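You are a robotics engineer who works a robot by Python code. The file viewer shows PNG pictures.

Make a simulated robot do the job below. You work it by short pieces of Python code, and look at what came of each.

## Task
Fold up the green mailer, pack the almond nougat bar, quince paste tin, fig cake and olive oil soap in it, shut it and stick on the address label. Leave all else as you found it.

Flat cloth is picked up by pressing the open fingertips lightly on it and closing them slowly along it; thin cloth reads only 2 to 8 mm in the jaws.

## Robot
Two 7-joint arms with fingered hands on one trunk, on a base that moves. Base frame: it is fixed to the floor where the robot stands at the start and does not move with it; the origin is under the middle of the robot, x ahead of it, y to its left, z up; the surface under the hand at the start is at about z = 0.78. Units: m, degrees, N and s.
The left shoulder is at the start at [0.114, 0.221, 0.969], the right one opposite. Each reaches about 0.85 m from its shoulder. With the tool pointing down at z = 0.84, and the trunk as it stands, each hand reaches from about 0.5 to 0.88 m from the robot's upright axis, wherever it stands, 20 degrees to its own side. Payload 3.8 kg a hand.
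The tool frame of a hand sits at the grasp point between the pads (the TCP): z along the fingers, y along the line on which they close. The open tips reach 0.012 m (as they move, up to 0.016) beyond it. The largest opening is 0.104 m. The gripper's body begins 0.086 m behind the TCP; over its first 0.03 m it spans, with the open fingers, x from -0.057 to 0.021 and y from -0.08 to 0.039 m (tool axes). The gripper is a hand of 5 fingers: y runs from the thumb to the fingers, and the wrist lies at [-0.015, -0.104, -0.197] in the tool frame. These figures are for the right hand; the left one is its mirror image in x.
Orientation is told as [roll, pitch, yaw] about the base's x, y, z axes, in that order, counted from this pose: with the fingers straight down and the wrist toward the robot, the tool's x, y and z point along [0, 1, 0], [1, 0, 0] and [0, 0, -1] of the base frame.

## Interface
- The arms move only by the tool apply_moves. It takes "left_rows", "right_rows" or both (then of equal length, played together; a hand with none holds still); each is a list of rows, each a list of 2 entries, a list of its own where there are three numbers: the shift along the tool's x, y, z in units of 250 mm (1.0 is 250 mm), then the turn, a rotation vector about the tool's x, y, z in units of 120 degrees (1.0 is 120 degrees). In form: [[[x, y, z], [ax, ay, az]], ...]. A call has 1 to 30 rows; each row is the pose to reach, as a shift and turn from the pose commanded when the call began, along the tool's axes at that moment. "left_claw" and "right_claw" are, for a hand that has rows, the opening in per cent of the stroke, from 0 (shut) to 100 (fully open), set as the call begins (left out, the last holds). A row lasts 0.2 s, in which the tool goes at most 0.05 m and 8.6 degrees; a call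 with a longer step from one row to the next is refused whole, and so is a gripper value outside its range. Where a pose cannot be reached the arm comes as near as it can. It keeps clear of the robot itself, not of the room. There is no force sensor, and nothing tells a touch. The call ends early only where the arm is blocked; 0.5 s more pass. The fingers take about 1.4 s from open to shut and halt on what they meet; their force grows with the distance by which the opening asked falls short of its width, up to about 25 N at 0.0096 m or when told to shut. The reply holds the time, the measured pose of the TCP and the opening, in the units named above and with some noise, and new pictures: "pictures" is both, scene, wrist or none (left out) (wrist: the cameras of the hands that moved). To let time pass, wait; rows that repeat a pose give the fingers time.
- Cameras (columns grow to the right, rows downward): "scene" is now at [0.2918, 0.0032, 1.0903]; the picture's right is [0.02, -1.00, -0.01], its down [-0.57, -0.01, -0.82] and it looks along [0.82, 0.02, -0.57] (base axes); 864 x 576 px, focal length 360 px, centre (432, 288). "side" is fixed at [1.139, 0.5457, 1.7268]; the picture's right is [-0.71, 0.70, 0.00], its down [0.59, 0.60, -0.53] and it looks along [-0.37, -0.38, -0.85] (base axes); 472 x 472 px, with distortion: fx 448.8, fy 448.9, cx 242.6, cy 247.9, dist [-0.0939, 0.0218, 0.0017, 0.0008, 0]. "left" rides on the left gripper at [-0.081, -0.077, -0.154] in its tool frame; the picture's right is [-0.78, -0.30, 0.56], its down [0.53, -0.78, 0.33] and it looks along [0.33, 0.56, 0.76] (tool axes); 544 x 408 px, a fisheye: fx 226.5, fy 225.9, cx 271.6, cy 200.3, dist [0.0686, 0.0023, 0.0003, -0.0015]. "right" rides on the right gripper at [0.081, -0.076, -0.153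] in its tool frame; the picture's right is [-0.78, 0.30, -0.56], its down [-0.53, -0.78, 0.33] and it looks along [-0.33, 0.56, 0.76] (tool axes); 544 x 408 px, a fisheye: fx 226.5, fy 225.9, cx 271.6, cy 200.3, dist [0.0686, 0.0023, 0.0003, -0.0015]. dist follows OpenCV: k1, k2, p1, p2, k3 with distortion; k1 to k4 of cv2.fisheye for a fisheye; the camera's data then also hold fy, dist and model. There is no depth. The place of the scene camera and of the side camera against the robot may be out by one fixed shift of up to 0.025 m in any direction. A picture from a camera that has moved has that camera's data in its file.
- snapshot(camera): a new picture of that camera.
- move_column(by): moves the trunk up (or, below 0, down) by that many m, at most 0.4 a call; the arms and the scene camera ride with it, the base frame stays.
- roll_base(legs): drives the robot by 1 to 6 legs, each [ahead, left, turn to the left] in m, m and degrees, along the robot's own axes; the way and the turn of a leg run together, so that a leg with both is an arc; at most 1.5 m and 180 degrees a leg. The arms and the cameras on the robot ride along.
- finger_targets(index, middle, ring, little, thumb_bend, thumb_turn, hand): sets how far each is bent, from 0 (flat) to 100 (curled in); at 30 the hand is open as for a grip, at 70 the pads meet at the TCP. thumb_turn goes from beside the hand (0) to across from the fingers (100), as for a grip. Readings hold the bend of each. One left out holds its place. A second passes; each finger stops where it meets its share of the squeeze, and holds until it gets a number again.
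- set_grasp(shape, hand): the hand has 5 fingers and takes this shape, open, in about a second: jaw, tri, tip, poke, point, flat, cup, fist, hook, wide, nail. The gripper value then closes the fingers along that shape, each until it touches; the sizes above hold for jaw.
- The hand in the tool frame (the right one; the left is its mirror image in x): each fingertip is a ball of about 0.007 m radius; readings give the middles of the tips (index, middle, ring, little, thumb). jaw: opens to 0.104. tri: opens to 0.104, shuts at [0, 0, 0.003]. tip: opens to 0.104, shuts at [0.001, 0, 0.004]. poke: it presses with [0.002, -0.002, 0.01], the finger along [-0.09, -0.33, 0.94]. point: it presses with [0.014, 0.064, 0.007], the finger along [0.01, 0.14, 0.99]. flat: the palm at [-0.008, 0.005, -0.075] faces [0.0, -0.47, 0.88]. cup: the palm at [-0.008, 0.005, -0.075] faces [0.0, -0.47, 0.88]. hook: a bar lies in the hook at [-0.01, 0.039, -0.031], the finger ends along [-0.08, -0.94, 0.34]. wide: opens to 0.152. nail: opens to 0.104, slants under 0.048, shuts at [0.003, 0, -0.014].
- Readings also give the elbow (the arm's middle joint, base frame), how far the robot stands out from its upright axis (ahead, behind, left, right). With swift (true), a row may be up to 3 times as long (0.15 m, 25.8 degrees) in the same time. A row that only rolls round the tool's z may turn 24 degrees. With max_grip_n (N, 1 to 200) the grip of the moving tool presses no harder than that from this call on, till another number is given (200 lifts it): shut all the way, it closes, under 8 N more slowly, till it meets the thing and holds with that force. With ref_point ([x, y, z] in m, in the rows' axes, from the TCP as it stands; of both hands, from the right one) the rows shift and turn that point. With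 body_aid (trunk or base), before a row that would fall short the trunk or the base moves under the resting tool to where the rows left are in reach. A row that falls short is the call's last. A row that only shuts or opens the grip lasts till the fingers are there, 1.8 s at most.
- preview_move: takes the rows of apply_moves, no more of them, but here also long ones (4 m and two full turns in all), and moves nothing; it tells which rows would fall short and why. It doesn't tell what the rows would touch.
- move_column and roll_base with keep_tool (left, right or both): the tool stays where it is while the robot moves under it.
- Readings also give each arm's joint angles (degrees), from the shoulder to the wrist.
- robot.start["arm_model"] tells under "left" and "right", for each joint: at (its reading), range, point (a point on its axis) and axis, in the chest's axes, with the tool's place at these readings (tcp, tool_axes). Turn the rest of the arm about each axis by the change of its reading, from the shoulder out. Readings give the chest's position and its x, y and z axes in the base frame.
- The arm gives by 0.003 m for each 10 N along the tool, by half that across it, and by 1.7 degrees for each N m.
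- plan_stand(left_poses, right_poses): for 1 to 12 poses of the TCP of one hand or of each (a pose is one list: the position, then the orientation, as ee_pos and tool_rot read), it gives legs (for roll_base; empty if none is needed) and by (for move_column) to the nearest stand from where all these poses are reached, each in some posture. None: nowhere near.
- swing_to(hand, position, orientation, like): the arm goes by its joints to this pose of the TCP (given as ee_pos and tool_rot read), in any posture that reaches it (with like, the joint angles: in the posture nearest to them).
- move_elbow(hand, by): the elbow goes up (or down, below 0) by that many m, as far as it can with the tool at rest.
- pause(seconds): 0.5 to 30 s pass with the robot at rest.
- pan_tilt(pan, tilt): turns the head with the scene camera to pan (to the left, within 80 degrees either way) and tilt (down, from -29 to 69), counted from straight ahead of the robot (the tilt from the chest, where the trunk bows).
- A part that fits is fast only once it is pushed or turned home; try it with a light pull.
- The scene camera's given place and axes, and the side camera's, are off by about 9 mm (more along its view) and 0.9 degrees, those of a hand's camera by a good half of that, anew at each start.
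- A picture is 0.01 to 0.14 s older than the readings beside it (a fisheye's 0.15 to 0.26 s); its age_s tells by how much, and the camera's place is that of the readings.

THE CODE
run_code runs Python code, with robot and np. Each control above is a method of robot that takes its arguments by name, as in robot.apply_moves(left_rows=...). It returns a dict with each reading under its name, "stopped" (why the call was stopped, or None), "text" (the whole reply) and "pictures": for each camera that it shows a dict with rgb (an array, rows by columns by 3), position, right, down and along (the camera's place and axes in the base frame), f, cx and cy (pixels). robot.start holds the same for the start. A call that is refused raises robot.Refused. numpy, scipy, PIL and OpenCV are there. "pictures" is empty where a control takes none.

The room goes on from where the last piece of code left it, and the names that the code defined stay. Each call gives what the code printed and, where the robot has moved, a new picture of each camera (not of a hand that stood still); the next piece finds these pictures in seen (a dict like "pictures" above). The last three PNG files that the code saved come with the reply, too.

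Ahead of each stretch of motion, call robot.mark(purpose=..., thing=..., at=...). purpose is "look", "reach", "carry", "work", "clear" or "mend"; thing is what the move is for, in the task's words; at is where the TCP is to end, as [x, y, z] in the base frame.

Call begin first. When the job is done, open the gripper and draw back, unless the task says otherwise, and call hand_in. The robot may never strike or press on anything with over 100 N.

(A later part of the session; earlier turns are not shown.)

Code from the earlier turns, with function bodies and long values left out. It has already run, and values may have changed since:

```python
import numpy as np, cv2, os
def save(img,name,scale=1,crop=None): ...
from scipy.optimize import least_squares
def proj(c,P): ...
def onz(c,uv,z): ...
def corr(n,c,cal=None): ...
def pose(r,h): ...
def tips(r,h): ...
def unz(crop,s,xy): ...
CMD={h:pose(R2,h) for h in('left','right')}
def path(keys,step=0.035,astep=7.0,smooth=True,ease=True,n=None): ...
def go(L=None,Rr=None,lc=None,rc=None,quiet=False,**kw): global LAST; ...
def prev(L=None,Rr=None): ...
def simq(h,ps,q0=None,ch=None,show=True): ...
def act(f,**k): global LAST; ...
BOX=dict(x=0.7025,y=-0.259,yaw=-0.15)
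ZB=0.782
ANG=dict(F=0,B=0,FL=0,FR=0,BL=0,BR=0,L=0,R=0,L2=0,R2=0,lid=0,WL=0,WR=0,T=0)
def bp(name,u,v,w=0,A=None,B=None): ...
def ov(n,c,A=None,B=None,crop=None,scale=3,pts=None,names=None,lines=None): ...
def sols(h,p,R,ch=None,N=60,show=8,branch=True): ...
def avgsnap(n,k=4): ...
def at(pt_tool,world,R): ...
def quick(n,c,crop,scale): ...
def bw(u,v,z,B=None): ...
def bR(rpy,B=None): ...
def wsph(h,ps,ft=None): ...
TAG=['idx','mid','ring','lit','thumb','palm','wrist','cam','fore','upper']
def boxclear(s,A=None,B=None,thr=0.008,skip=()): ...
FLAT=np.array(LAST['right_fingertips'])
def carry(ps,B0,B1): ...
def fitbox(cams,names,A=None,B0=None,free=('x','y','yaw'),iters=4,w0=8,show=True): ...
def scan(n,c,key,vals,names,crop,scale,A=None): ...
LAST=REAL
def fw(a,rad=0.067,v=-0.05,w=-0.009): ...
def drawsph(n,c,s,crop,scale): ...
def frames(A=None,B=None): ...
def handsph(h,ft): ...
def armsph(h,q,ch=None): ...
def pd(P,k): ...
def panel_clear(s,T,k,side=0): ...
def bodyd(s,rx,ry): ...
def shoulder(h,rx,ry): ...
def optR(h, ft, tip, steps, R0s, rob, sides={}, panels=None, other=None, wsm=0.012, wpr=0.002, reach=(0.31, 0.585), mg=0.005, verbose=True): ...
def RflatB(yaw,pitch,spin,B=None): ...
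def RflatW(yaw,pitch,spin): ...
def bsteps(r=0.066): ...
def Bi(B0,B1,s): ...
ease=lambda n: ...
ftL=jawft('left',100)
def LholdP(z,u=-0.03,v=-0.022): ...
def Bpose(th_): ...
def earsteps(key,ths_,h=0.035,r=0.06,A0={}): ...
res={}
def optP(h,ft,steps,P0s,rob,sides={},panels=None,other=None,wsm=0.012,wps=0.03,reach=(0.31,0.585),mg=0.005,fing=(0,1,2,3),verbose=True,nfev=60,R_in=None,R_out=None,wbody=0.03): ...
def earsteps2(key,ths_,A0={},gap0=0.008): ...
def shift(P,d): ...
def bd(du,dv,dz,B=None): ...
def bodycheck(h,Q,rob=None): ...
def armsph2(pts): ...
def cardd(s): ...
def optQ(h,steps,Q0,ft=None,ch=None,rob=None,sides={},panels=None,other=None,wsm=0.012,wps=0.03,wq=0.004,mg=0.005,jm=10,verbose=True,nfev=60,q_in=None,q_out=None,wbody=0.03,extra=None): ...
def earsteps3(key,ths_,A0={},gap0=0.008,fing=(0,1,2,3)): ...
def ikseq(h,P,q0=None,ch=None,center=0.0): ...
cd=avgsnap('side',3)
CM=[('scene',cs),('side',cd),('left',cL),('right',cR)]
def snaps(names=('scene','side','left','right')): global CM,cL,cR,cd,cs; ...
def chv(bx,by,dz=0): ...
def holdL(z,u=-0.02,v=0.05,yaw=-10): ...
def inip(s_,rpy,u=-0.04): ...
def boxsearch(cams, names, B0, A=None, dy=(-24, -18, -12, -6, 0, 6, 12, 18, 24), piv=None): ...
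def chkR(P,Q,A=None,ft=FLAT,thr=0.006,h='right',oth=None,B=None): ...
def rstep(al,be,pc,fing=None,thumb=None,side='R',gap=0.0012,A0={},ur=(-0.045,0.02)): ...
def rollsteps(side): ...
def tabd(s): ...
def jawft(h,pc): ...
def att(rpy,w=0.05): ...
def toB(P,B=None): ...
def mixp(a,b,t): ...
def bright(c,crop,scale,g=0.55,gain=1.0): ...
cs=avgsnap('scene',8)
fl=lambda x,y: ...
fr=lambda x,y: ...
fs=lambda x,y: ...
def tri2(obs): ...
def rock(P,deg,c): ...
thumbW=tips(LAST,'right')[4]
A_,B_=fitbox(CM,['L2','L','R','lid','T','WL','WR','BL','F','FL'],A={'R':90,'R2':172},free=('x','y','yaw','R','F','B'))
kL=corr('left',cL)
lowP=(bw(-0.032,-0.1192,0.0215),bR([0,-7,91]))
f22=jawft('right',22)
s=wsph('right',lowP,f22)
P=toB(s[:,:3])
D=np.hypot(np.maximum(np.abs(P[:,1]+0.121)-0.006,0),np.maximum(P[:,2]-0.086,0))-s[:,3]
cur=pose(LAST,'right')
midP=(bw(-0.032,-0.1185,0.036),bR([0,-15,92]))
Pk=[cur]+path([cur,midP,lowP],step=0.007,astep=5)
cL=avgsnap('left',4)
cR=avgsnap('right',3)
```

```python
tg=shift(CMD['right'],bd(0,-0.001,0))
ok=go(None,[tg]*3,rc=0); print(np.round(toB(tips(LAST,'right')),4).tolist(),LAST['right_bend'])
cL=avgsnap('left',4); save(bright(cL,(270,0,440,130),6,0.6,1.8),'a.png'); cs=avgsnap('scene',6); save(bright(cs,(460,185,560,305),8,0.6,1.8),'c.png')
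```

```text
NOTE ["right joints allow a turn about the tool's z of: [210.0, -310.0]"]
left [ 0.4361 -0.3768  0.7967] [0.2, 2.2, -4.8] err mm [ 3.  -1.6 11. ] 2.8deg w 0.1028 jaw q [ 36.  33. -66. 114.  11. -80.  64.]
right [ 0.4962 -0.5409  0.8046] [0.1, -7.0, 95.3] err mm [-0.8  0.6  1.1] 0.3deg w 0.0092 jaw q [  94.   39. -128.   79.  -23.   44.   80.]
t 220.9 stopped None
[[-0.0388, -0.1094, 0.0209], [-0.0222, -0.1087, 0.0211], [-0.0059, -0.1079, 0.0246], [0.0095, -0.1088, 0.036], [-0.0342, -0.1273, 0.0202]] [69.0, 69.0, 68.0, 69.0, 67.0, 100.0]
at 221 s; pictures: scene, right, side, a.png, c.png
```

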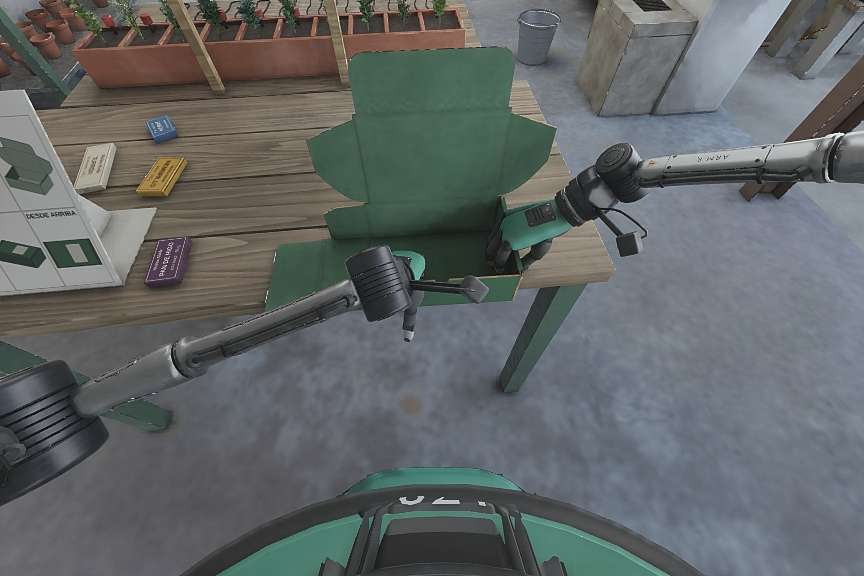

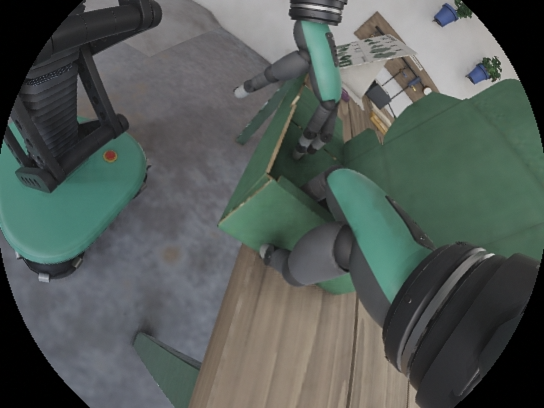

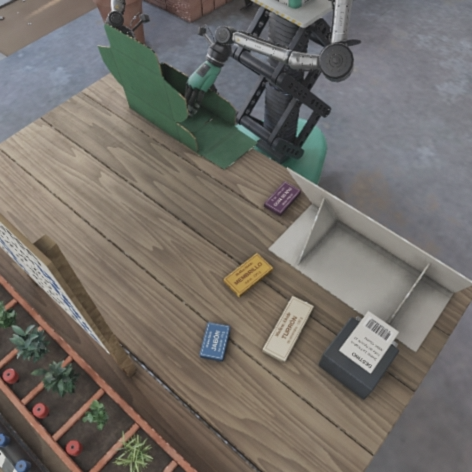

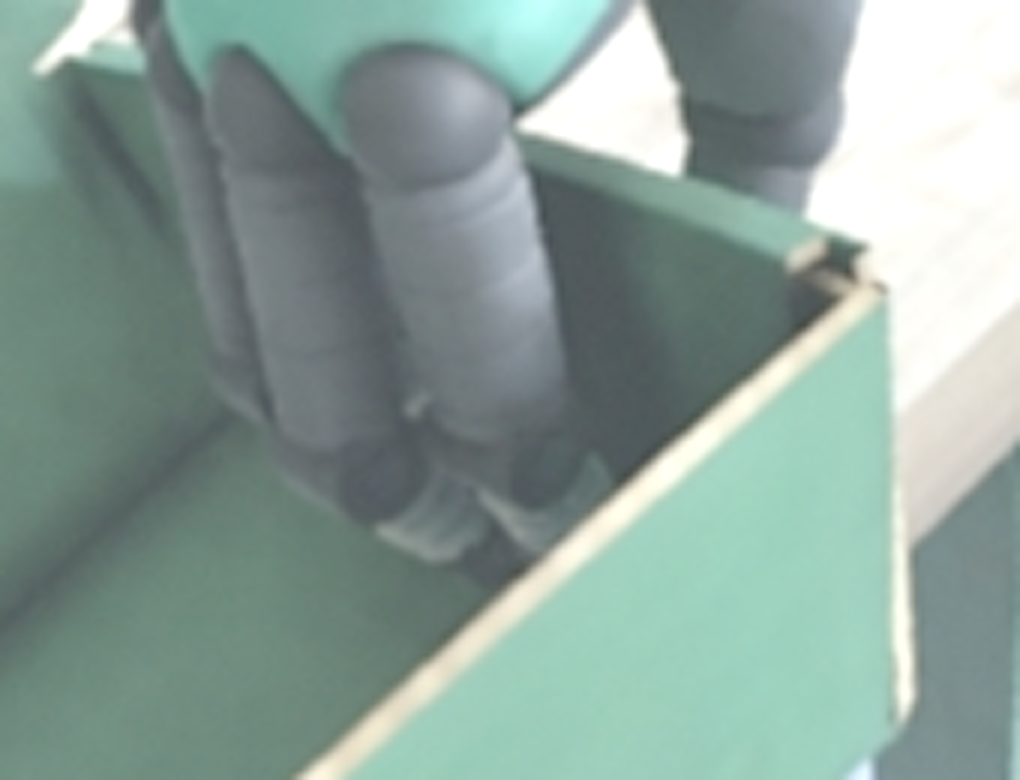

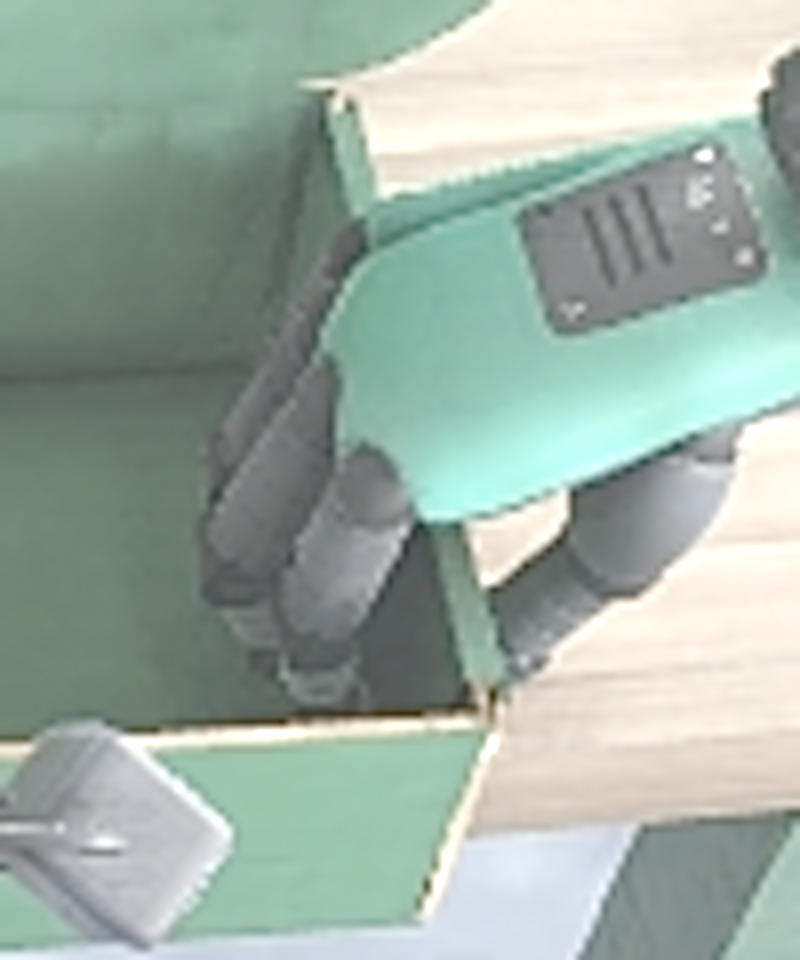

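```python
ANG.update(R=90,R2=180); ftRo=jawft('right',100)
def holdR(z,v=-0.058,u=0.0,pitch=4): return at(ftRo[1],bw(u,v,z),bR([0,pitch,91]))
for v_ in (-0.07,-0.064,-0.058,-0.052):
  for pt_ in (0,4):
    s=wsph('right',holdR(0.007,v_,pitch=pt_),ftRo); P=toB(s[:,:3]); D=np.hypot(np.maximum(np.abs(P[:,1]+0.1205)-0.006,0),np.maximum(P[:,2]-0.086,0))-s[:,3]
    print(v_,pt_,{TAG[t_]:round(D[s[:,4]==t_].min()*1000,1) for t_ in (3,4,5)},'thumb z',round(toB(holdR(0.007,v_,pitch=pt_)[0]+ftRo@holdR(0.007,v_,pitch=pt_)[1].T)[4,2],4),boxclear(s,None,None,0.012,skip=('base','R','R2','FR','BR')))
Pk=[CMD['right']]*2+path([CMD['right'],holdR(0.02,-0.06)],step=0.008,astep=3)
robot.mark(purpose='clear',thing='green mailer (right side wall)',at=[float(x) for x in Pk[-1][0]])
ok=go(None,Pk,rc=100)
cL=avgsnap('left',8); save(bright(cL,(270,0,440,130),6,0.6,1.8),'a.png'); cs=avgsnap('scene',6); save(bright(cs,(460,185,560,305),8,0.6,1.8),'c.png')
```

```text
-0.07 0 {'lit': np.float64(-2.5), 'thumb': np.float64(11.9), 'palm': np.float64(-2.6)} thumb z 0.0097 []
-0.07 4 {'lit': np.float64(3.2), 'thumb': np.float64(9.7), 'palm': np.float64(1.9)} thumb z 0.018 []
-0.064 0 {'lit': np.float64(1.4), 'thumb': np.float64(6.7), 'palm': np.float64(-1.2)} thumb z 0.0097 []
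-0.064 4 {'lit': np.float64(7.9), 'thumb': np.float64(3.9), 'palm': np.float64(4.1)} thumb z 0.018 []
-0.058 0 {'lit': np.float64(6.6), 'thumb': np.float64(2.1), 'palm': np.float64(1.2)} thumb z 0.0097 []
-0.058 4 {'lit': np.float64(13.2), 'thumb': np.float64(-1.6), 'palm': np.float64(7.8)} thumb z 0.018 []
-0.052 0 {'lit': np.float64(12.2), 'thumb': np.float64(-3.3), 'palm': np.float64(4.3)} thumb z 0.0097 []
-0.052 4 {'lit': np.float64(18.8), 'thumb': np.float64(-6.6), 'palm': np.float64(10.0)} thumb z 0.018 []
NOTE ["right joints allow a turn about the tool's z of: [30.0, -300.0]"]
left [ 0.4362 -0.3763  0.7968] [0.2, 2.2, -4.7] err mm [ 3.1 -1.1 11.1] 2.8deg w 0.1029 jaw q [ 36.  33. -66. 115.  11. -81.  64.]
right [ 0.5187 -0.5358  0.8093] [0.1, 3.7, 95.2] err mm [-0.6  2.6 -0.6] 0.3deg w 0.0958 jaw q [  99.   33. -129.   77.  -35.   43.   96.]
t 228.2 stopped None
at 230 s; pictures: scene, right, side, a.png, c.png
```

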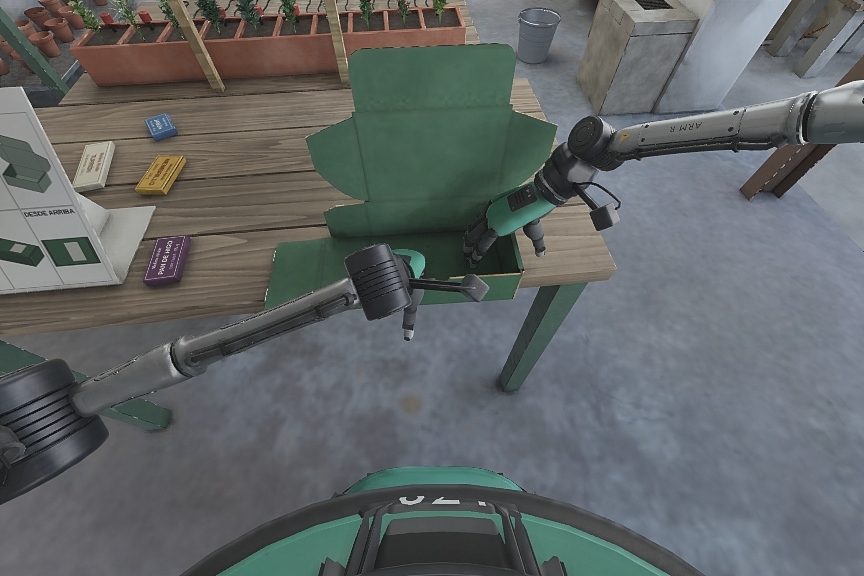

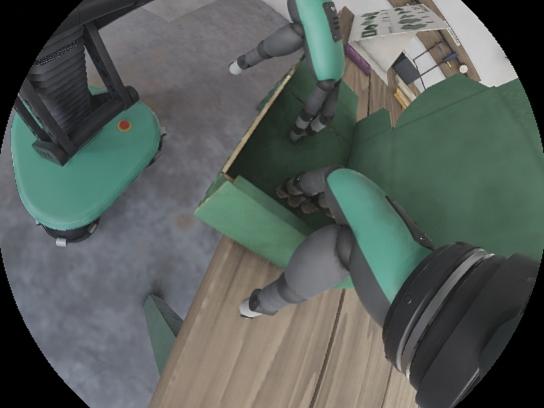

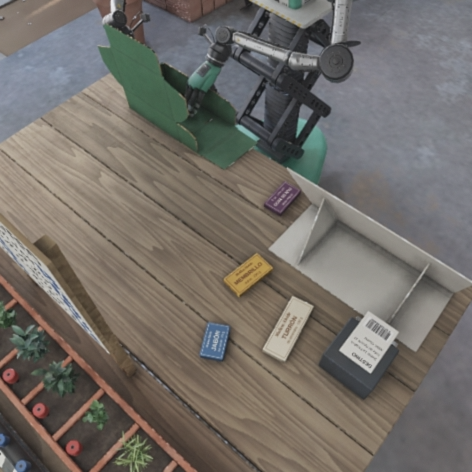

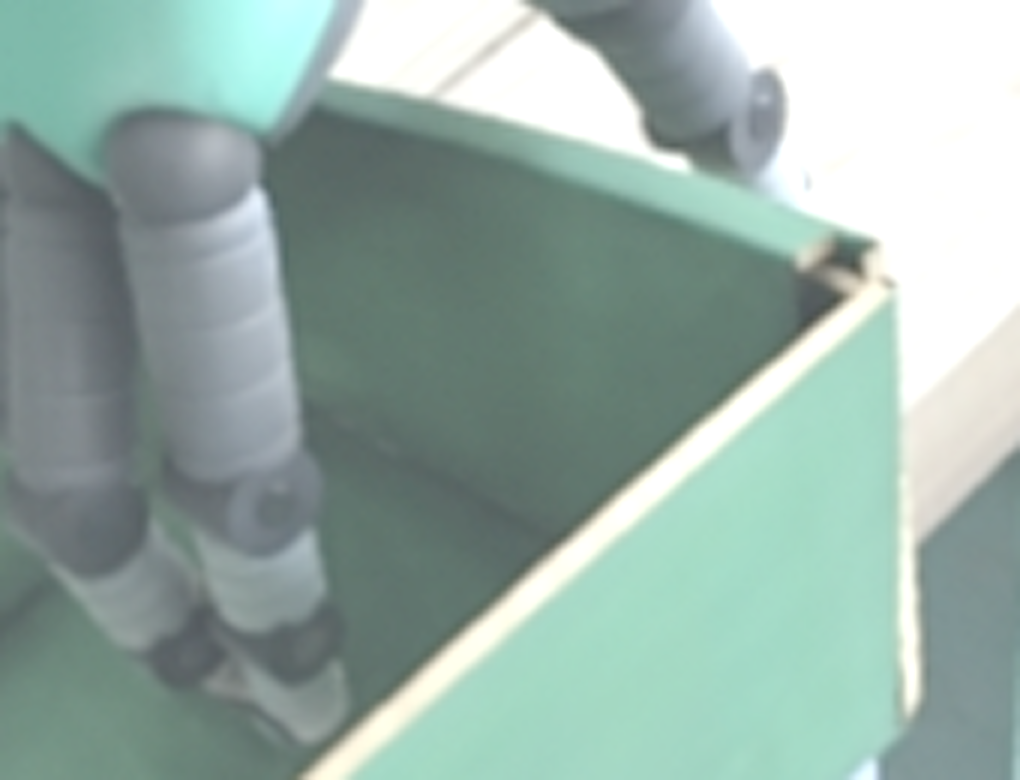

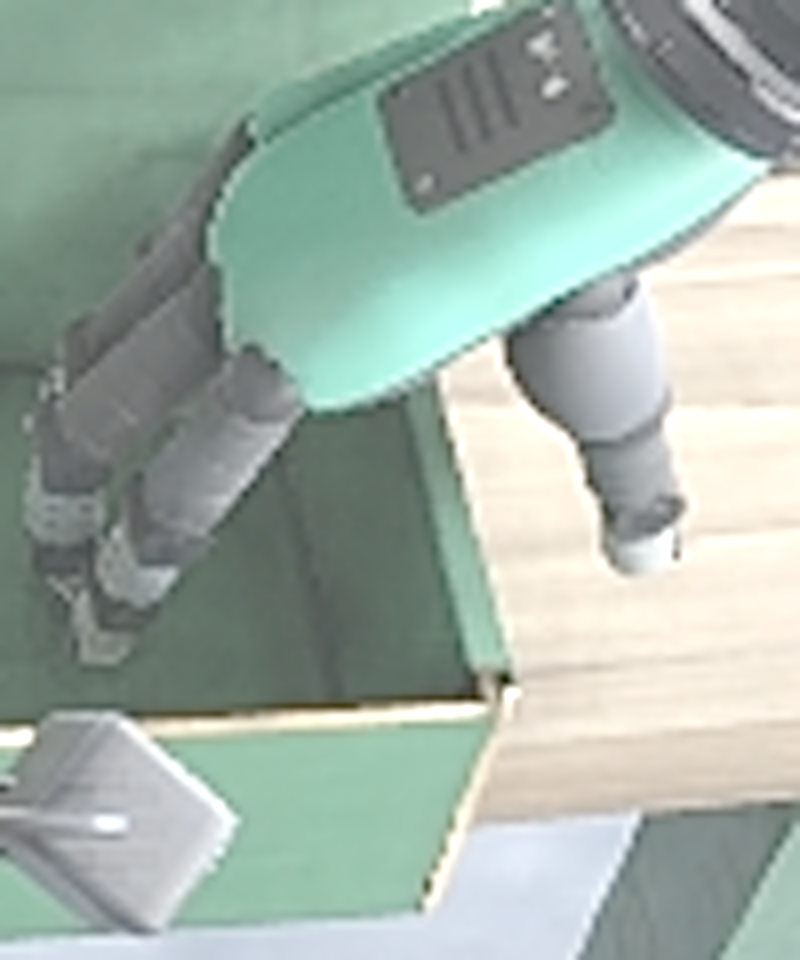

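```python
kL=corr('left',cL)
for xy in((330,415),(545,537)): print('base line',np.round(toB(onz(kL,fl(*xy),ZB+0.001)),4))
cs=avgsnap('scene',10); cd=avgsnap('side',10); GS,GD=cs,cd
save(quick('scene',cs,(60,100,220,300),5),'a.png'); save(quick('side',cd,(190,170,420,410),4.5),'b.png')
```

```text
base line [ 0.0576 -0.1131  0.001 ]
base line [-0.0062 -0.1134  0.001 ]
at 235 s; pictures: a.png, b.png
```

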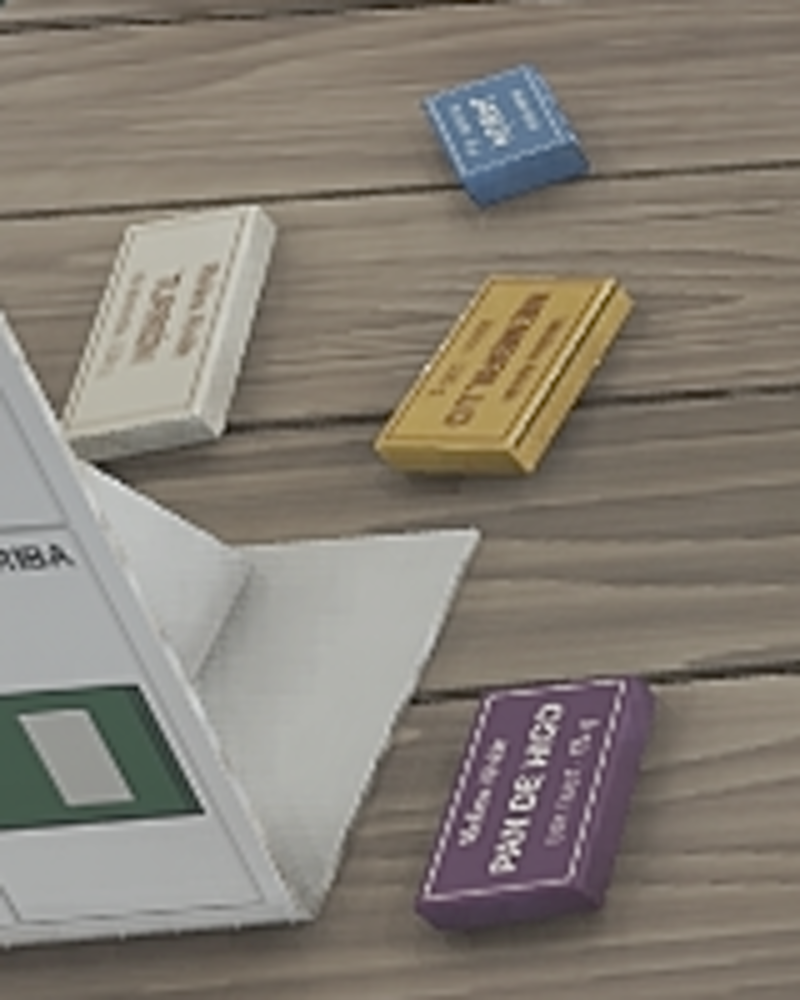

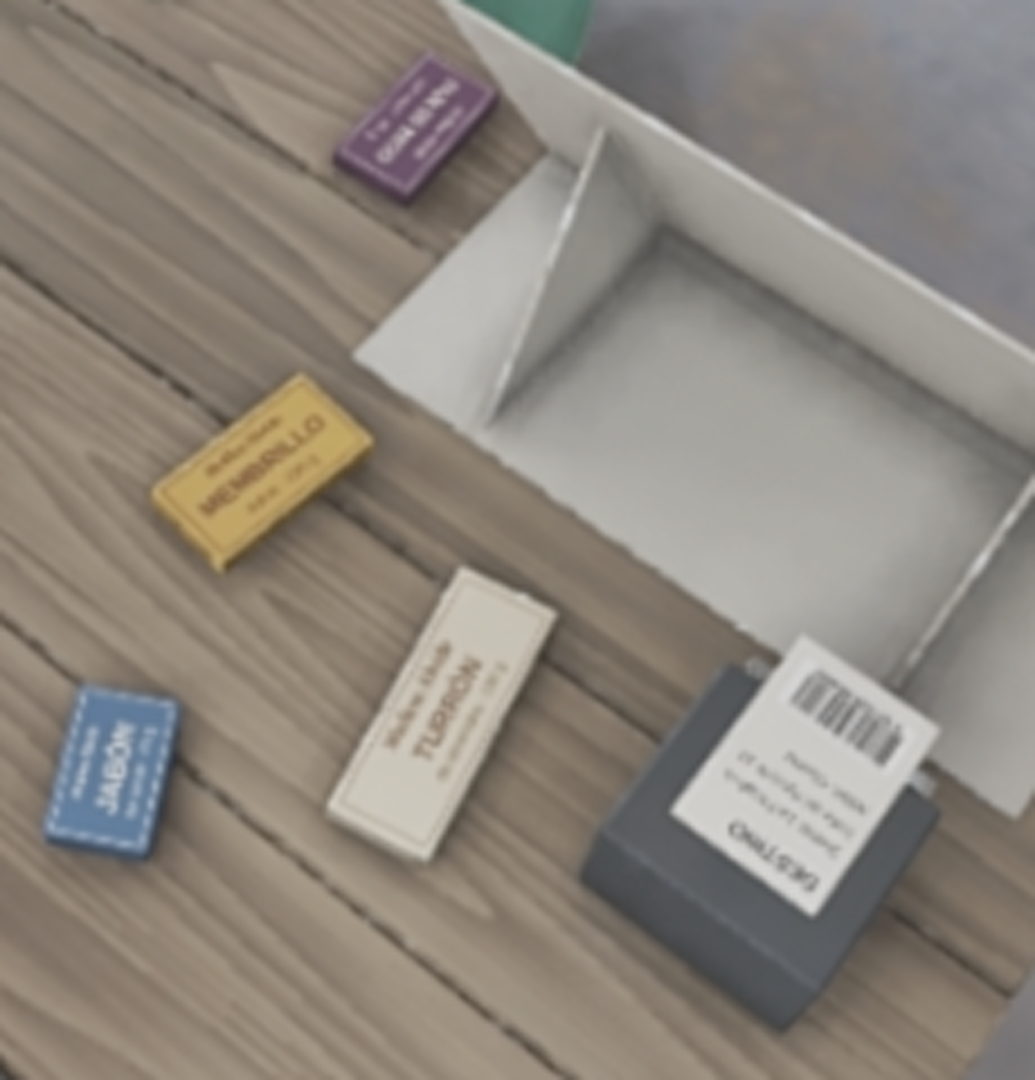

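```python
ZT_=0.7805
def cub(g,sx,sy,sz): 
    a=np.radians(g[2]); return np.array([g[0]+sx*g[3]/2*np.cos(a)-sy*g[4]/2*np.sin(a),g[1]+sx*g[3]/2*np.sin(a)+sy*g[4]/2*np.cos(a),ZT_+sz*g[5]])
def fitcub(obs,g0):
    f=lambda g:np.concatenate([proj(c,cub(g,*k))[0]-uv for c,k,uv in obs]); s=least_squares(f,g0,x_scale=[.001,.001,1,.001,.001,.001],loss='soft_l1'); print(np.round(s.x,4),'rms %.2f'%np.sqrt((s.fun**2).mean())); return s.x
kS_,kD=corr('scene',GS),corr('side',GD)
So=lambda k,xy:(kS_,k,unz((60,100),5,xy)); Do=lambda k,xy:(kD,k,unz((190,170),4.5,xy))
def mk(S,D): 
    ks=[(1,1,1),(1,-1,1),(-1,-1,1),(-1,1,1),(-1,-1,0),(-1,1,0),(1,-1,0)]; kd=[(-1,-1,1),(-1,1,1),(1,1,1),(1,-1,1)]
    return [So(k,p) for k,p in zip(ks,S) if p]+[Do(k,p) for k,p in zip(kd,D)]
G={}
G['cake']=fitcub(mk([(482,688),(640,675),(581,885),(416,905),(603,907),(440,930),(657,700)],[(428,53),(497,92),(404,192),(335,152)]),[.535,.06,5,.1,.054,.017])
G['tin']=fitcub(mk([(490,277),(617,277),(514,447),(375,445),(532,474),(393,473),(635,302)],[(303,374),(374,438),(221,560),(151,494)]),[.76,.17,0,.11,.058,.025])
G['nougat']=fitcub(mk([(128,224),(258,204),(192,412),None,(220,438),None,(277,232)],[(462,567),(558,612),(428,852),(329,806)]),[.79,.33,17,.14,.05,.02])
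G['soap']=fitcub(mk([(421,98),(530,64),(576,140),(463,180),(592,172),(483,209),None],[(83,684),(180,696),(148,848),(45,832)]),[.93,.24,35,.075,.05,.025])
```

```text
[0.5327 0.069  8.9511 0.0969 0.054  0.0144] rms 0.48
[ 0.7627  0.1741 -1.3539  0.1095  0.057   0.0141] rms 0.48
[ 0.7922  0.3355 16.5848  0.1465  0.0535  0.0146] rms 0.44
[ 0.9321  0.244  36.4335  0.0788  0.0501  0.0156] rms 0.47
at 235 s; pictures: none, as the robot has not moved
```

```python
snaps()
A_,B_=fitbox(CM,['L2','L','R','lid','T','WL','WR','BL','F','FL'],free=('x','y','yaw','R','F','B')); BOX.update({k:B_[k] for k in('x','y','yaw')}); ANG.update(F=A_['F'],B=A_['B'],FR=90,BR=90)
def gd(s,g):
    a=np.radians(g[2]); d=s[:,:2]-g[:2]; u=d[:,0]*np.cos(a)+d[:,1]*np.sin(a); v=-d[:,0]*np.sin(a)+d[:,1]*np.cos(a)
    D=np.stack([np.abs(u)-g[3]/2,np.abs(v)-g[4]/2,s[:,2]-ZT_-g[5]],1); return np.linalg.norm(np.maximum(D,0),axis=1)+np.minimum(D.max(1),0)-s[:,3]
xcake=lambda s:[np.sqrt((np.maximum(0.02-gd(s,G['cake']),0)**2).sum())*0.5]
FLATL=np.array(FLAT)*[-1,1,1]
HR=holdR(0.007,-0.063); qHR=ikseq('right',[HR])[0]; othR=np.vstack([wsph('right',HR,ftRo),armsph('right',qHR)])
PL=['base','F','B','lid','WL','L','L2','FL','BL']; kwL=dict(panels=PL,other=othR,nfev=50,extra=xcake)
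def earL(key,angs,gaps,W=None):
    su=1 if key[0]=='B' else -1; o=[]
    for i,(t,g) in enumerate(zip(angs,gaps)):
        r0=0.045 if t<50 else 0.053
        o.append(dict(A={**(W[i] if W else {}),key:t},con=[dict(panel=key,reg=(su*(0.079+0.022),su*(0.079+0.036),0.1205+r0,0.1205+0.064),fing=(0,1,2,3),gap=g+0.0012)]))
    return o
angs=[0,0,30,60,90,110,130]; gaps=[0.012,0,0,0,0,0,0]
stBL=earL('BL',angs,gaps,[{'B':b_} for b_ in (86.5,87,90,89,87,86,85)])
ini=[at(FLATL[1],bp('BL',0.079+0.03,0.178,-0.0085-s_['con'][0]['gap'],s_['A']),bR([r_,p_,y_])) for s_,r_,p_,y_ in zip(stBL,[-25,-25,-25,-25,-25,-25,-25],[5,5,3,0,-3,-5,-5],[-88,-88,-82,-76,-70,-65,-60])]
o_=sols('left',*ini[0],N=30,show=6); o_=sols('left',*ini[-1],N=30,show=6)
```

```text
{'x': 0.521, 'y': -0.4179, 'yaw': 3.8289, 'R': 88.6965, 'F': 87.2297, 'B': 86.6055} n 582 med 0.62
   none
   m 53 [ 45.  51. -59.  82. 111. -56. -44.] elbow [0.19 0.02 1.05]
   m 50 [ 33.  45. -39.  82.  98. -65. -41.] elbow [ 0.18 -0.    1.02]
   m 48 [ 50.  53. -67.  82. 116. -53. -46.] elbow [0.2  0.02 1.07]
   m 45 [ 53.  54. -72.  82. 119. -51. -47.] elbow [0.21 0.03 1.08]
   m 39 [  78.   54. -108.   82.  -36.   41.  121.] elbow [0.24 0.03 1.13]
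   m 38 [ 52.  53. -70.  82. -62.  52. 134.] elbow [0.2  0.02 1.07]
at 238 s; pictures: none, as the robot has not moved
```

```python
Qi=ikseq('left',ini[::-1],q0=[78,54,-108,82,-36,41,121])[::-1]; print(np.round(Qi))
pBL,qBL=optQ('left',stBL,Qi,ft=FLATL,sides={'BL':-1,'L':1,'L2':1,'base':1},**kwL)
```

```text
[[  77.   17. -108.    5.  -36.   95.   89.]
 [  76.   17. -108.    5.  -37.   95.   89.]
 [  78.   31. -107.   29.  -37.   84.   98.]
 [  79.   45. -107.   57.  -36.   69.  107.]
 [  78.   52. -106.   71.  -35.   57.  112.]
 [  77.   54. -106.   77.  -35.   49.  115.]
 [  78.   54. -108.   82.  -36.   41.  121.]]
   0 [ 0.679 -0.146  0.845] [  20.   26. -132.] q [  88.   23. -112.   30.  -51.   68.   35.] mid [0.115 0.185] {'BL': 2.5, 'e1': 1.3}
   1 [ 0.646 -0.131  0.832] [  12.   19. -119.] q [  87.   26. -111.   31.  -50.   71.   52.] mid [0.115 0.185] {}
   2 [ 0.591 -0.132  0.816] [   3.   11. -108.] q [  85.   33. -108.   41.  -50.   73.   69.] mid [0.113 0.181] {}
   3 [ 0.548 -0.153  0.81 ] [ -3.   6. -96.] q [  84.   42. -107.   57.  -49.   67.   86.] mid [0.114 0.173] {}
   4 [ 0.519 -0.181  0.807] [ -7.   2. -85.] q [  84.   47. -108.   69.  -47.   59.   99.] mid [0.115 0.173] {}
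   5 [ 0.503 -0.206  0.803] [-10.  -1. -77.] q [  83.   51. -108.   76.  -45.   52.  107.] mid [0.115 0.176] {}
   6 [ 0.5   -0.229  0.798] [-11.  -3. -72.] q [  82.   50. -109.   79.  -44.   46.  112.] mid [0.112 0.177] {}
  cost 38.4 turn 80
at 238 s; pictures: none, as the robot has not moved
```

```python
for r0_,p0_,y0_ in ((0,30,-85),(20,25,-95)):
    ini=[at(FLATL[0 if i<3 else 1],bp('BL',0.079+0.03,0.18,-0.0095-s_['con'][0]['gap'],s_['A']),bR([r0_,p0_-3*i,y0_+5*i])) for i,s_ in enumerate(stBL)]
    Qi=ikseq('left',ini[::-1],q0=[82,50,-109,79,-44,46,112])[::-1]
    res[(r0_,p0_)]=optQ('left',stBL,Qi,ft=FLATL,sides={'BL':-1,'L':1,'L2':1,'base':1},wsm=0.016,**kwL)
```

```text
0 [ 0.603 -0.128  0.833] [ -9.  24. -80.] q [  89.   22. -122.   29.  -47.   73.  103.] idx [0.115 0.185] {'BL': 1.9, 'e2': -2.1}
   1 [ 0.589 -0.129  0.833] [ -9.  24. -79.] q [  92.   27. -123.   42.  -48.   69.  109.] idx [0.115 0.185] {'BL': 1.7, 'e2': -1.5}
   2 [ 0.547 -0.138  0.834] [ -4.  24. -74.] q [ 102.   39. -129.   70.  -56.   55.  124.] idx [0.115 0.183] {}
   3 [ 0.495 -0.16   0.829] [ -1.  23. -71.] q [ 109.   46. -135.   90.  -66.   45.  138.] mid [0.101 0.184] {}
   4 [ 0.482 -0.193  0.828] [  1.  21. -68.] q [ 111.   46. -137.   97.  -73.   40.  150.] mid [0.101 0.183] {}
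   5 [ 0.48  -0.216  0.827] [  3.  20. -67.] q [ 111.   44. -137.  100.  -77.   37.  157.] mid [0.102 0.184] {}
   6 [ 0.49  -0.236  0.827] [  3.  19. -66.] q [ 111.   40. -137.   98.  -77.   35.  160.] mid [0.103 0.183] {}
  cost 19.6 turn 17
   0 [ 0.622 -0.127  0.812] [  4.  11. -88.] q [ 70.  31. -66.  37. -84.  74.  88.] idx [0.115 0.185] {'BL': 2.0, 'e2': -2.0}
   1 [ 0.606 -0.127  0.814] [  6.  12. -85.] q [ 66.  39. -67.  53. -85.  70.  97.] idx [0.115 0.185] {'BL': 2.2, 'e2': -2.0}
   2 [ 0.563 -0.137  0.817] [ 12.  14. -79.] q [ 61.  53. -69.  81. -94.  59. 116.] idx [0.111 0.181] {}
   3 [ 0.509 -0.154  0.813] [ 16.  14. -75.] q [  56.   62.  -71.  100. -104.   51.  132.] mid [0.103 0.181] {}
   4 [ 0.497 -0.185  0.812] [ 19.  14. -72.] q [  55.   62.  -72.  106. -115.   49.  145.] mid [0.101 0.179] {}
   5 [ 0.493 -0.208  0.81 ] [ 22.  12. -70.] q [  53.   61.  -72.  110. -124.   48.  153.] mid [0.101 0.182] {}
   6 [ 0.499 -0.23   0.809] [ 23.  11. -68.] q [  52.   58.  -72.  110. -130.   49.  158.] mid [0.101 0.185] {}
  cost 25.4 turn 25
at 238 s; pictures: none, as the robot has not moved
```

```python
pBL,qBL=res[(20,25)]
MIDL=FLATL[1]
up1=holdL(0.06,u=-0.024); up2=(bw(-0.085,0.09,0.125),bR([0,3,-25])); kSh=(bw(-0.05,0.27,0.11),bR([0,5,-65]))
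Lo=[holdL(0.012)]+path([holdL(0.012),up1,up2,kSh],step=0.035,astep=7)
e1=shift(pBL[0],bd(-0.05,0.055,0.03)); e2=shift(pBL[0],bd(-0.006,0.032,0.006))
La=path([kSh,e1,e2,pBL[0]],step=0.022,astep=6); Lf=path([pBL[0]]+pBL[2:],step=0.015,astep=5)
Q=simq('left',Lo+La+Lf); print(len(Lo),len(La),len(Lf))
chkR(Lo,Q,ft=ftL,h='left',oth=othR); print('-'); chkR([kSh]+La,Q[len(Lo)-1:],ft=FLATL,h='left',oth=othR)
Rh=[holdR(0.012,-0.063),holdR(0.004,-0.063),holdR(-0.002,-0.063),holdR(-0.005,-0.063)]
_=prev(Lo+La+Lf,None)
```

```text
left worst 0.0002 0.0 min [ 38.  29. -64.  36.  16. -88. -94.] max [ 66.  73. -46. 129.  95. -54.  61.] end [ 39.  54. -57. 110.  48. -54. -27.]
12 13 16
0 ['base:mid+ 4'] tab 7 body 107 other 73 card 324
-
every row is in reach
left fingertips at the last pose, as now bent (base frame): [[0.515, -0.283, 0.792], [0.531, -0.28, 0.798], [0.545, -0.276, 0.808], [0.552, -0.275, 0.83], [0.478, -0.176, 0.818]]
at 240 s; pictures: scene, side
```

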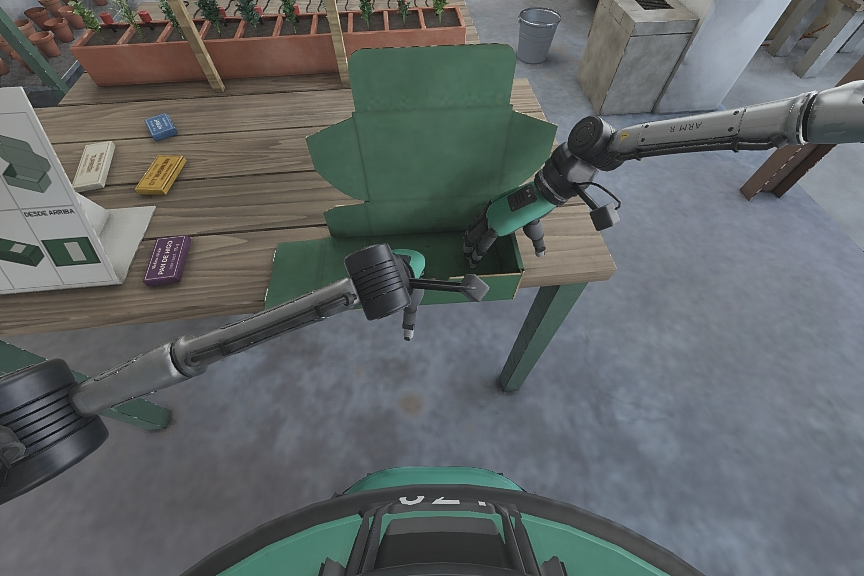

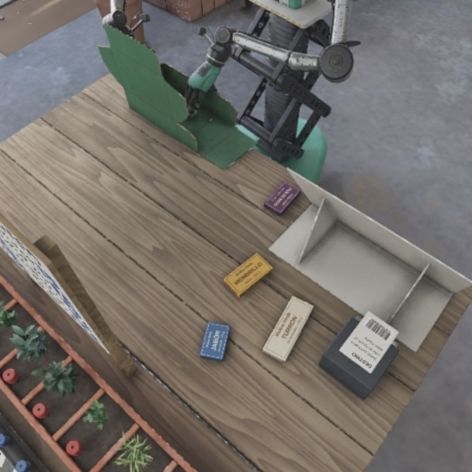

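```python
robot.mark(purpose='reach',thing='green mailer (left back ear)',at=[float(x) for x in pBL[0][0]])
ok=go([CMD['left']]*2+Lo,Rh); act(robot.set_grasp,shape='flat',hand='left')
snaps(); Bold=dict(BOX)
A_,B_=fitbox(CM,['L2','L','R','lid','T','WL','WR','BL','F','FL'],free=('x','y','yaw','F','B')); BOX.update({k:B_[k] for k in('x','y','yaw')})
pBL=[carry(p_,Bold,BOX) for p_ in pBL]; e1=shift(pBL[0],bd(-0.05,0.055,0.03)); e2=shift(pBL[0],bd(-0.006,0.032,0.006))
La=path([CMD['left'],e1,e2,pBL[0]],step=0.022,astep=6)
if ok: ok=go(La,None)
snaps(); print(np.round(toB(tips(LAST,'left')),4).tolist()); print(np.round(toB(tips(LAST,'right')),4).tolist())
save(ov('scene',cs,None,None,scale=3,crop=(200,100,620,340)),'a.png'); save(ov('left',cL,None,None,scale=2),'b.png'); save(ov('side',cd,None,None,scale=4),'c.png')
```

```text
NOTE ["left joints allow a turn about the tool's z of: [160.0, -170.0]", "right joints allow a turn about the tool's z of: [30.0, -310.0]"]
left [ 0.4502 -0.1495  0.893 ] [0.1, 4.9, -61.3] err mm [-2.9  2.4  1. ] 0.2deg w 0.1027 jaw q [ 39.  74. -45. 111.  92. -58. -35.]
right [ 0.5213 -0.5378  0.797 ] [-0.6, 1.5, 95.3] err mm [ 1.7  2.2 12.1] 2.6deg w 0.0955 jaw q [  94.   33. -127.   74.  -34.   43.   91.]
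t 243.2 stopped None
{'x': 0.5209, 'y': -0.4176, 'yaw': 3.7667, 'F': 88.4316, 'B': 86.7288} n 675 med 0.63
NOTE ["left joints allow a turn about the tool's z of: [10.0, -200.0]"]
left [ 0.6209 -0.1275  0.812 ] [4.3, 11.1, -88.0] err mm [-1.5 -0.6  0.4] 0.3deg w 0.0 flat q [ 65.  28. -52.  37.  83. -78. -92.]
right [ 0.5212 -0.5379  0.7957] [-0.6, 1.5, 95.3] err mm [ 1.6  2.1 10.8] 2.6deg w 0.0961 jaw q [  94.   33. -127.   74.  -34.   43.   91.]
t 250.8 stopped None
[[0.102, 0.1846, 0.0337], [0.1242, 0.1747, 0.0301], [0.1458, 0.1845, 0.0334], [0.1687, 0.2023, 0.0533], [0.0736, 0.2199, 0.0618]]
[[-0.0152, -0.0624, 0.0091], [0.0008, -0.0609, 0.0083], [0.0175, -0.0604, 0.0127], [0.0333, -0.0606, 0.0322], [-0.006, -0.1806, 0.0148]]
scene crop (200, 100, 620, 340) scale 3
left crop (0, 0, 486, 247) scale 2
side crop (77, 2, 277, 190) scale 4
at 252 s; pictures: scene, right, left, side, a.png, b.png, c.png
```

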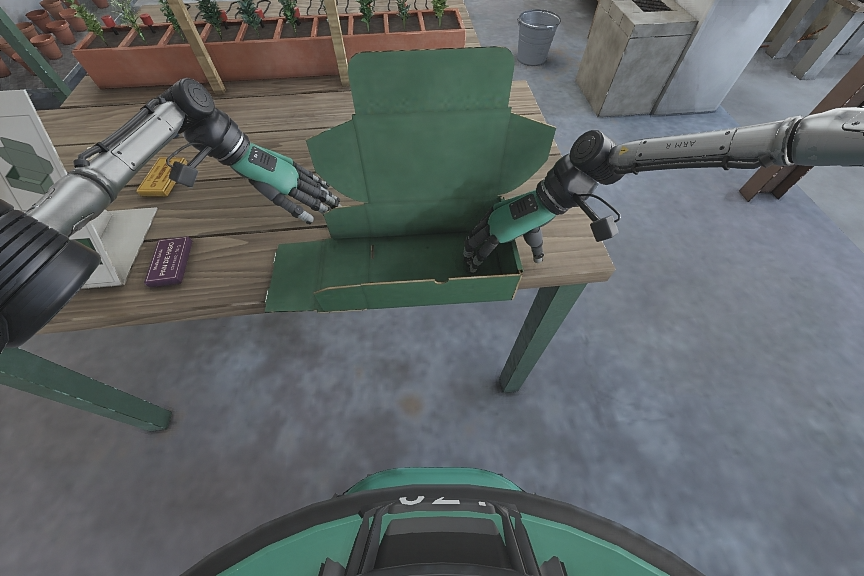

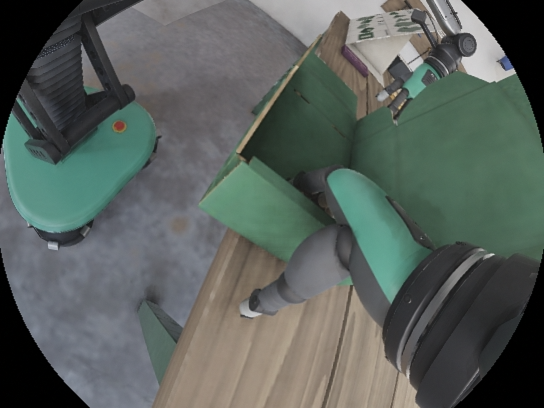

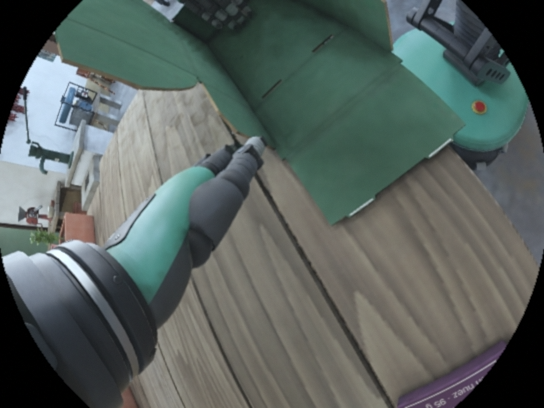

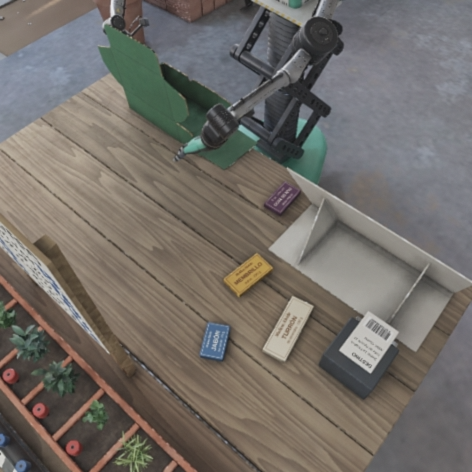

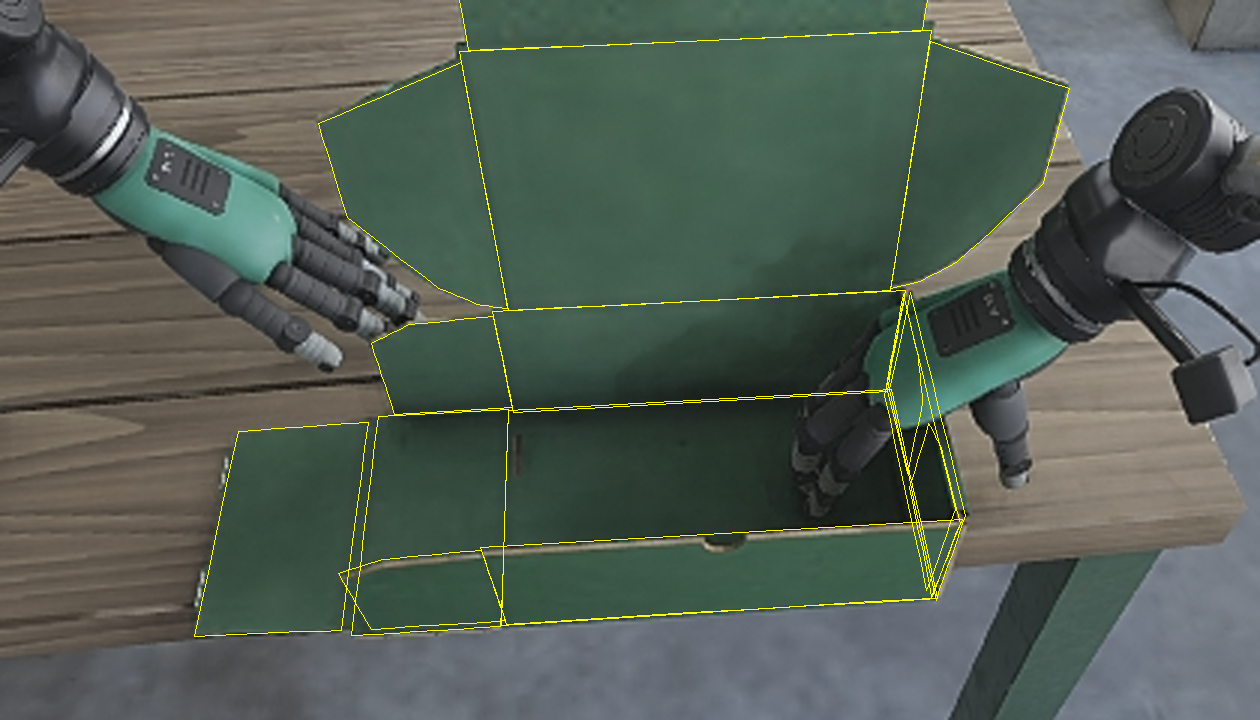

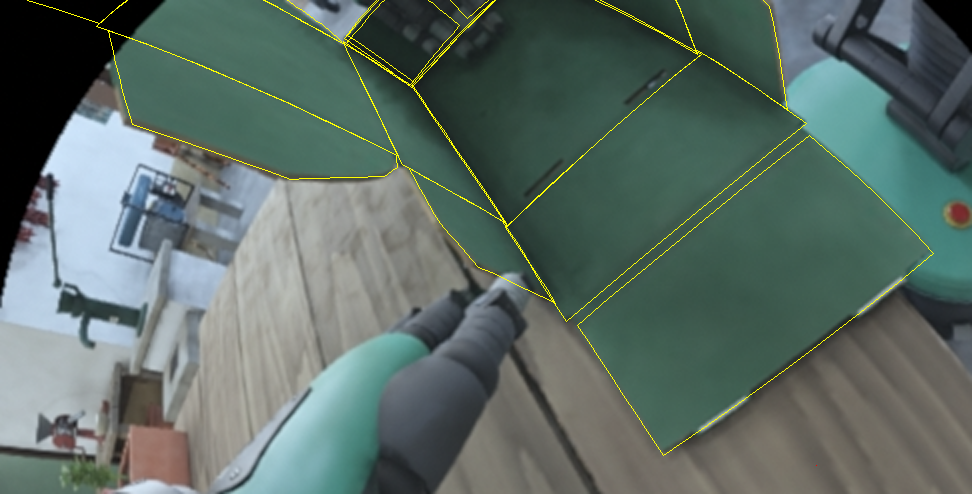

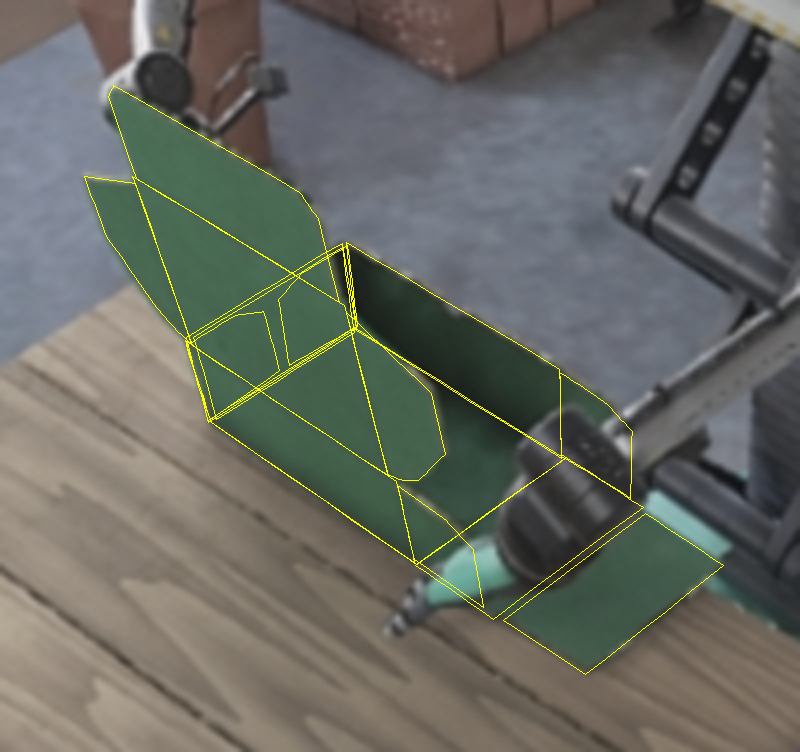

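```python
ANG.update(F=88.3,B=86.7)
Lf=path([CMD['left']]+pBL[1:],step=0.015,astep=5)
robot.mark(purpose='work',thing='green mailer (left back ear)',at=[float(x) for x in Lf[-1][0]])
ok=go(Lf,None); snaps()
A_,B_=fitbox(CM,['L2','L','R','lid','T','WL','WR','F','FL'],A={'BL':130},free=('x','y','yaw','F','B'))
save(ov('scene',cs,A_,B_,scale=5,crop=(260,170,460,320)),'a.png'); save(ov('left',cL,A_,B_,scale=3,crop=(120,0,440,240)),'b.png'); save(ov('right',cR,A_,B_,scale=5,crop=(240,30,420,190)),'c.png')
```

```text
NOTE ["left joints allow a turn about the tool's z of: [180.0, -180.0]"]
left [ 0.4989 -0.2298  0.8086] [23.4, 11.3, -68.4] err mm [ 0.2  0.2 -0.1] 0.3deg w 0.0 flat q [ 38.  54. -56. 110.  48. -54. -28.]
right [ 0.5212 -0.5375  0.7955] [-0.5, 1.6, 95.2] err mm [ 1.6  2.5 10.6] 2.5deg w 0.0957 jaw q [  94.   34. -127.   74.  -34.   43.   91.]
t 255.7 stopped None
{'x': 0.5209, 'y': -0.4169, 'yaw': 3.612, 'F': 88.5154, 'B': 86.5094} n 552 med 0.64
scene crop (260, 170, 460, 320) scale 5
left crop (120, 0, 440, 240) scale 3
right crop (240, 30, 420, 190) scale 5
at 257 s; pictures: scene, left, side, a.png, b.png, c.png
```

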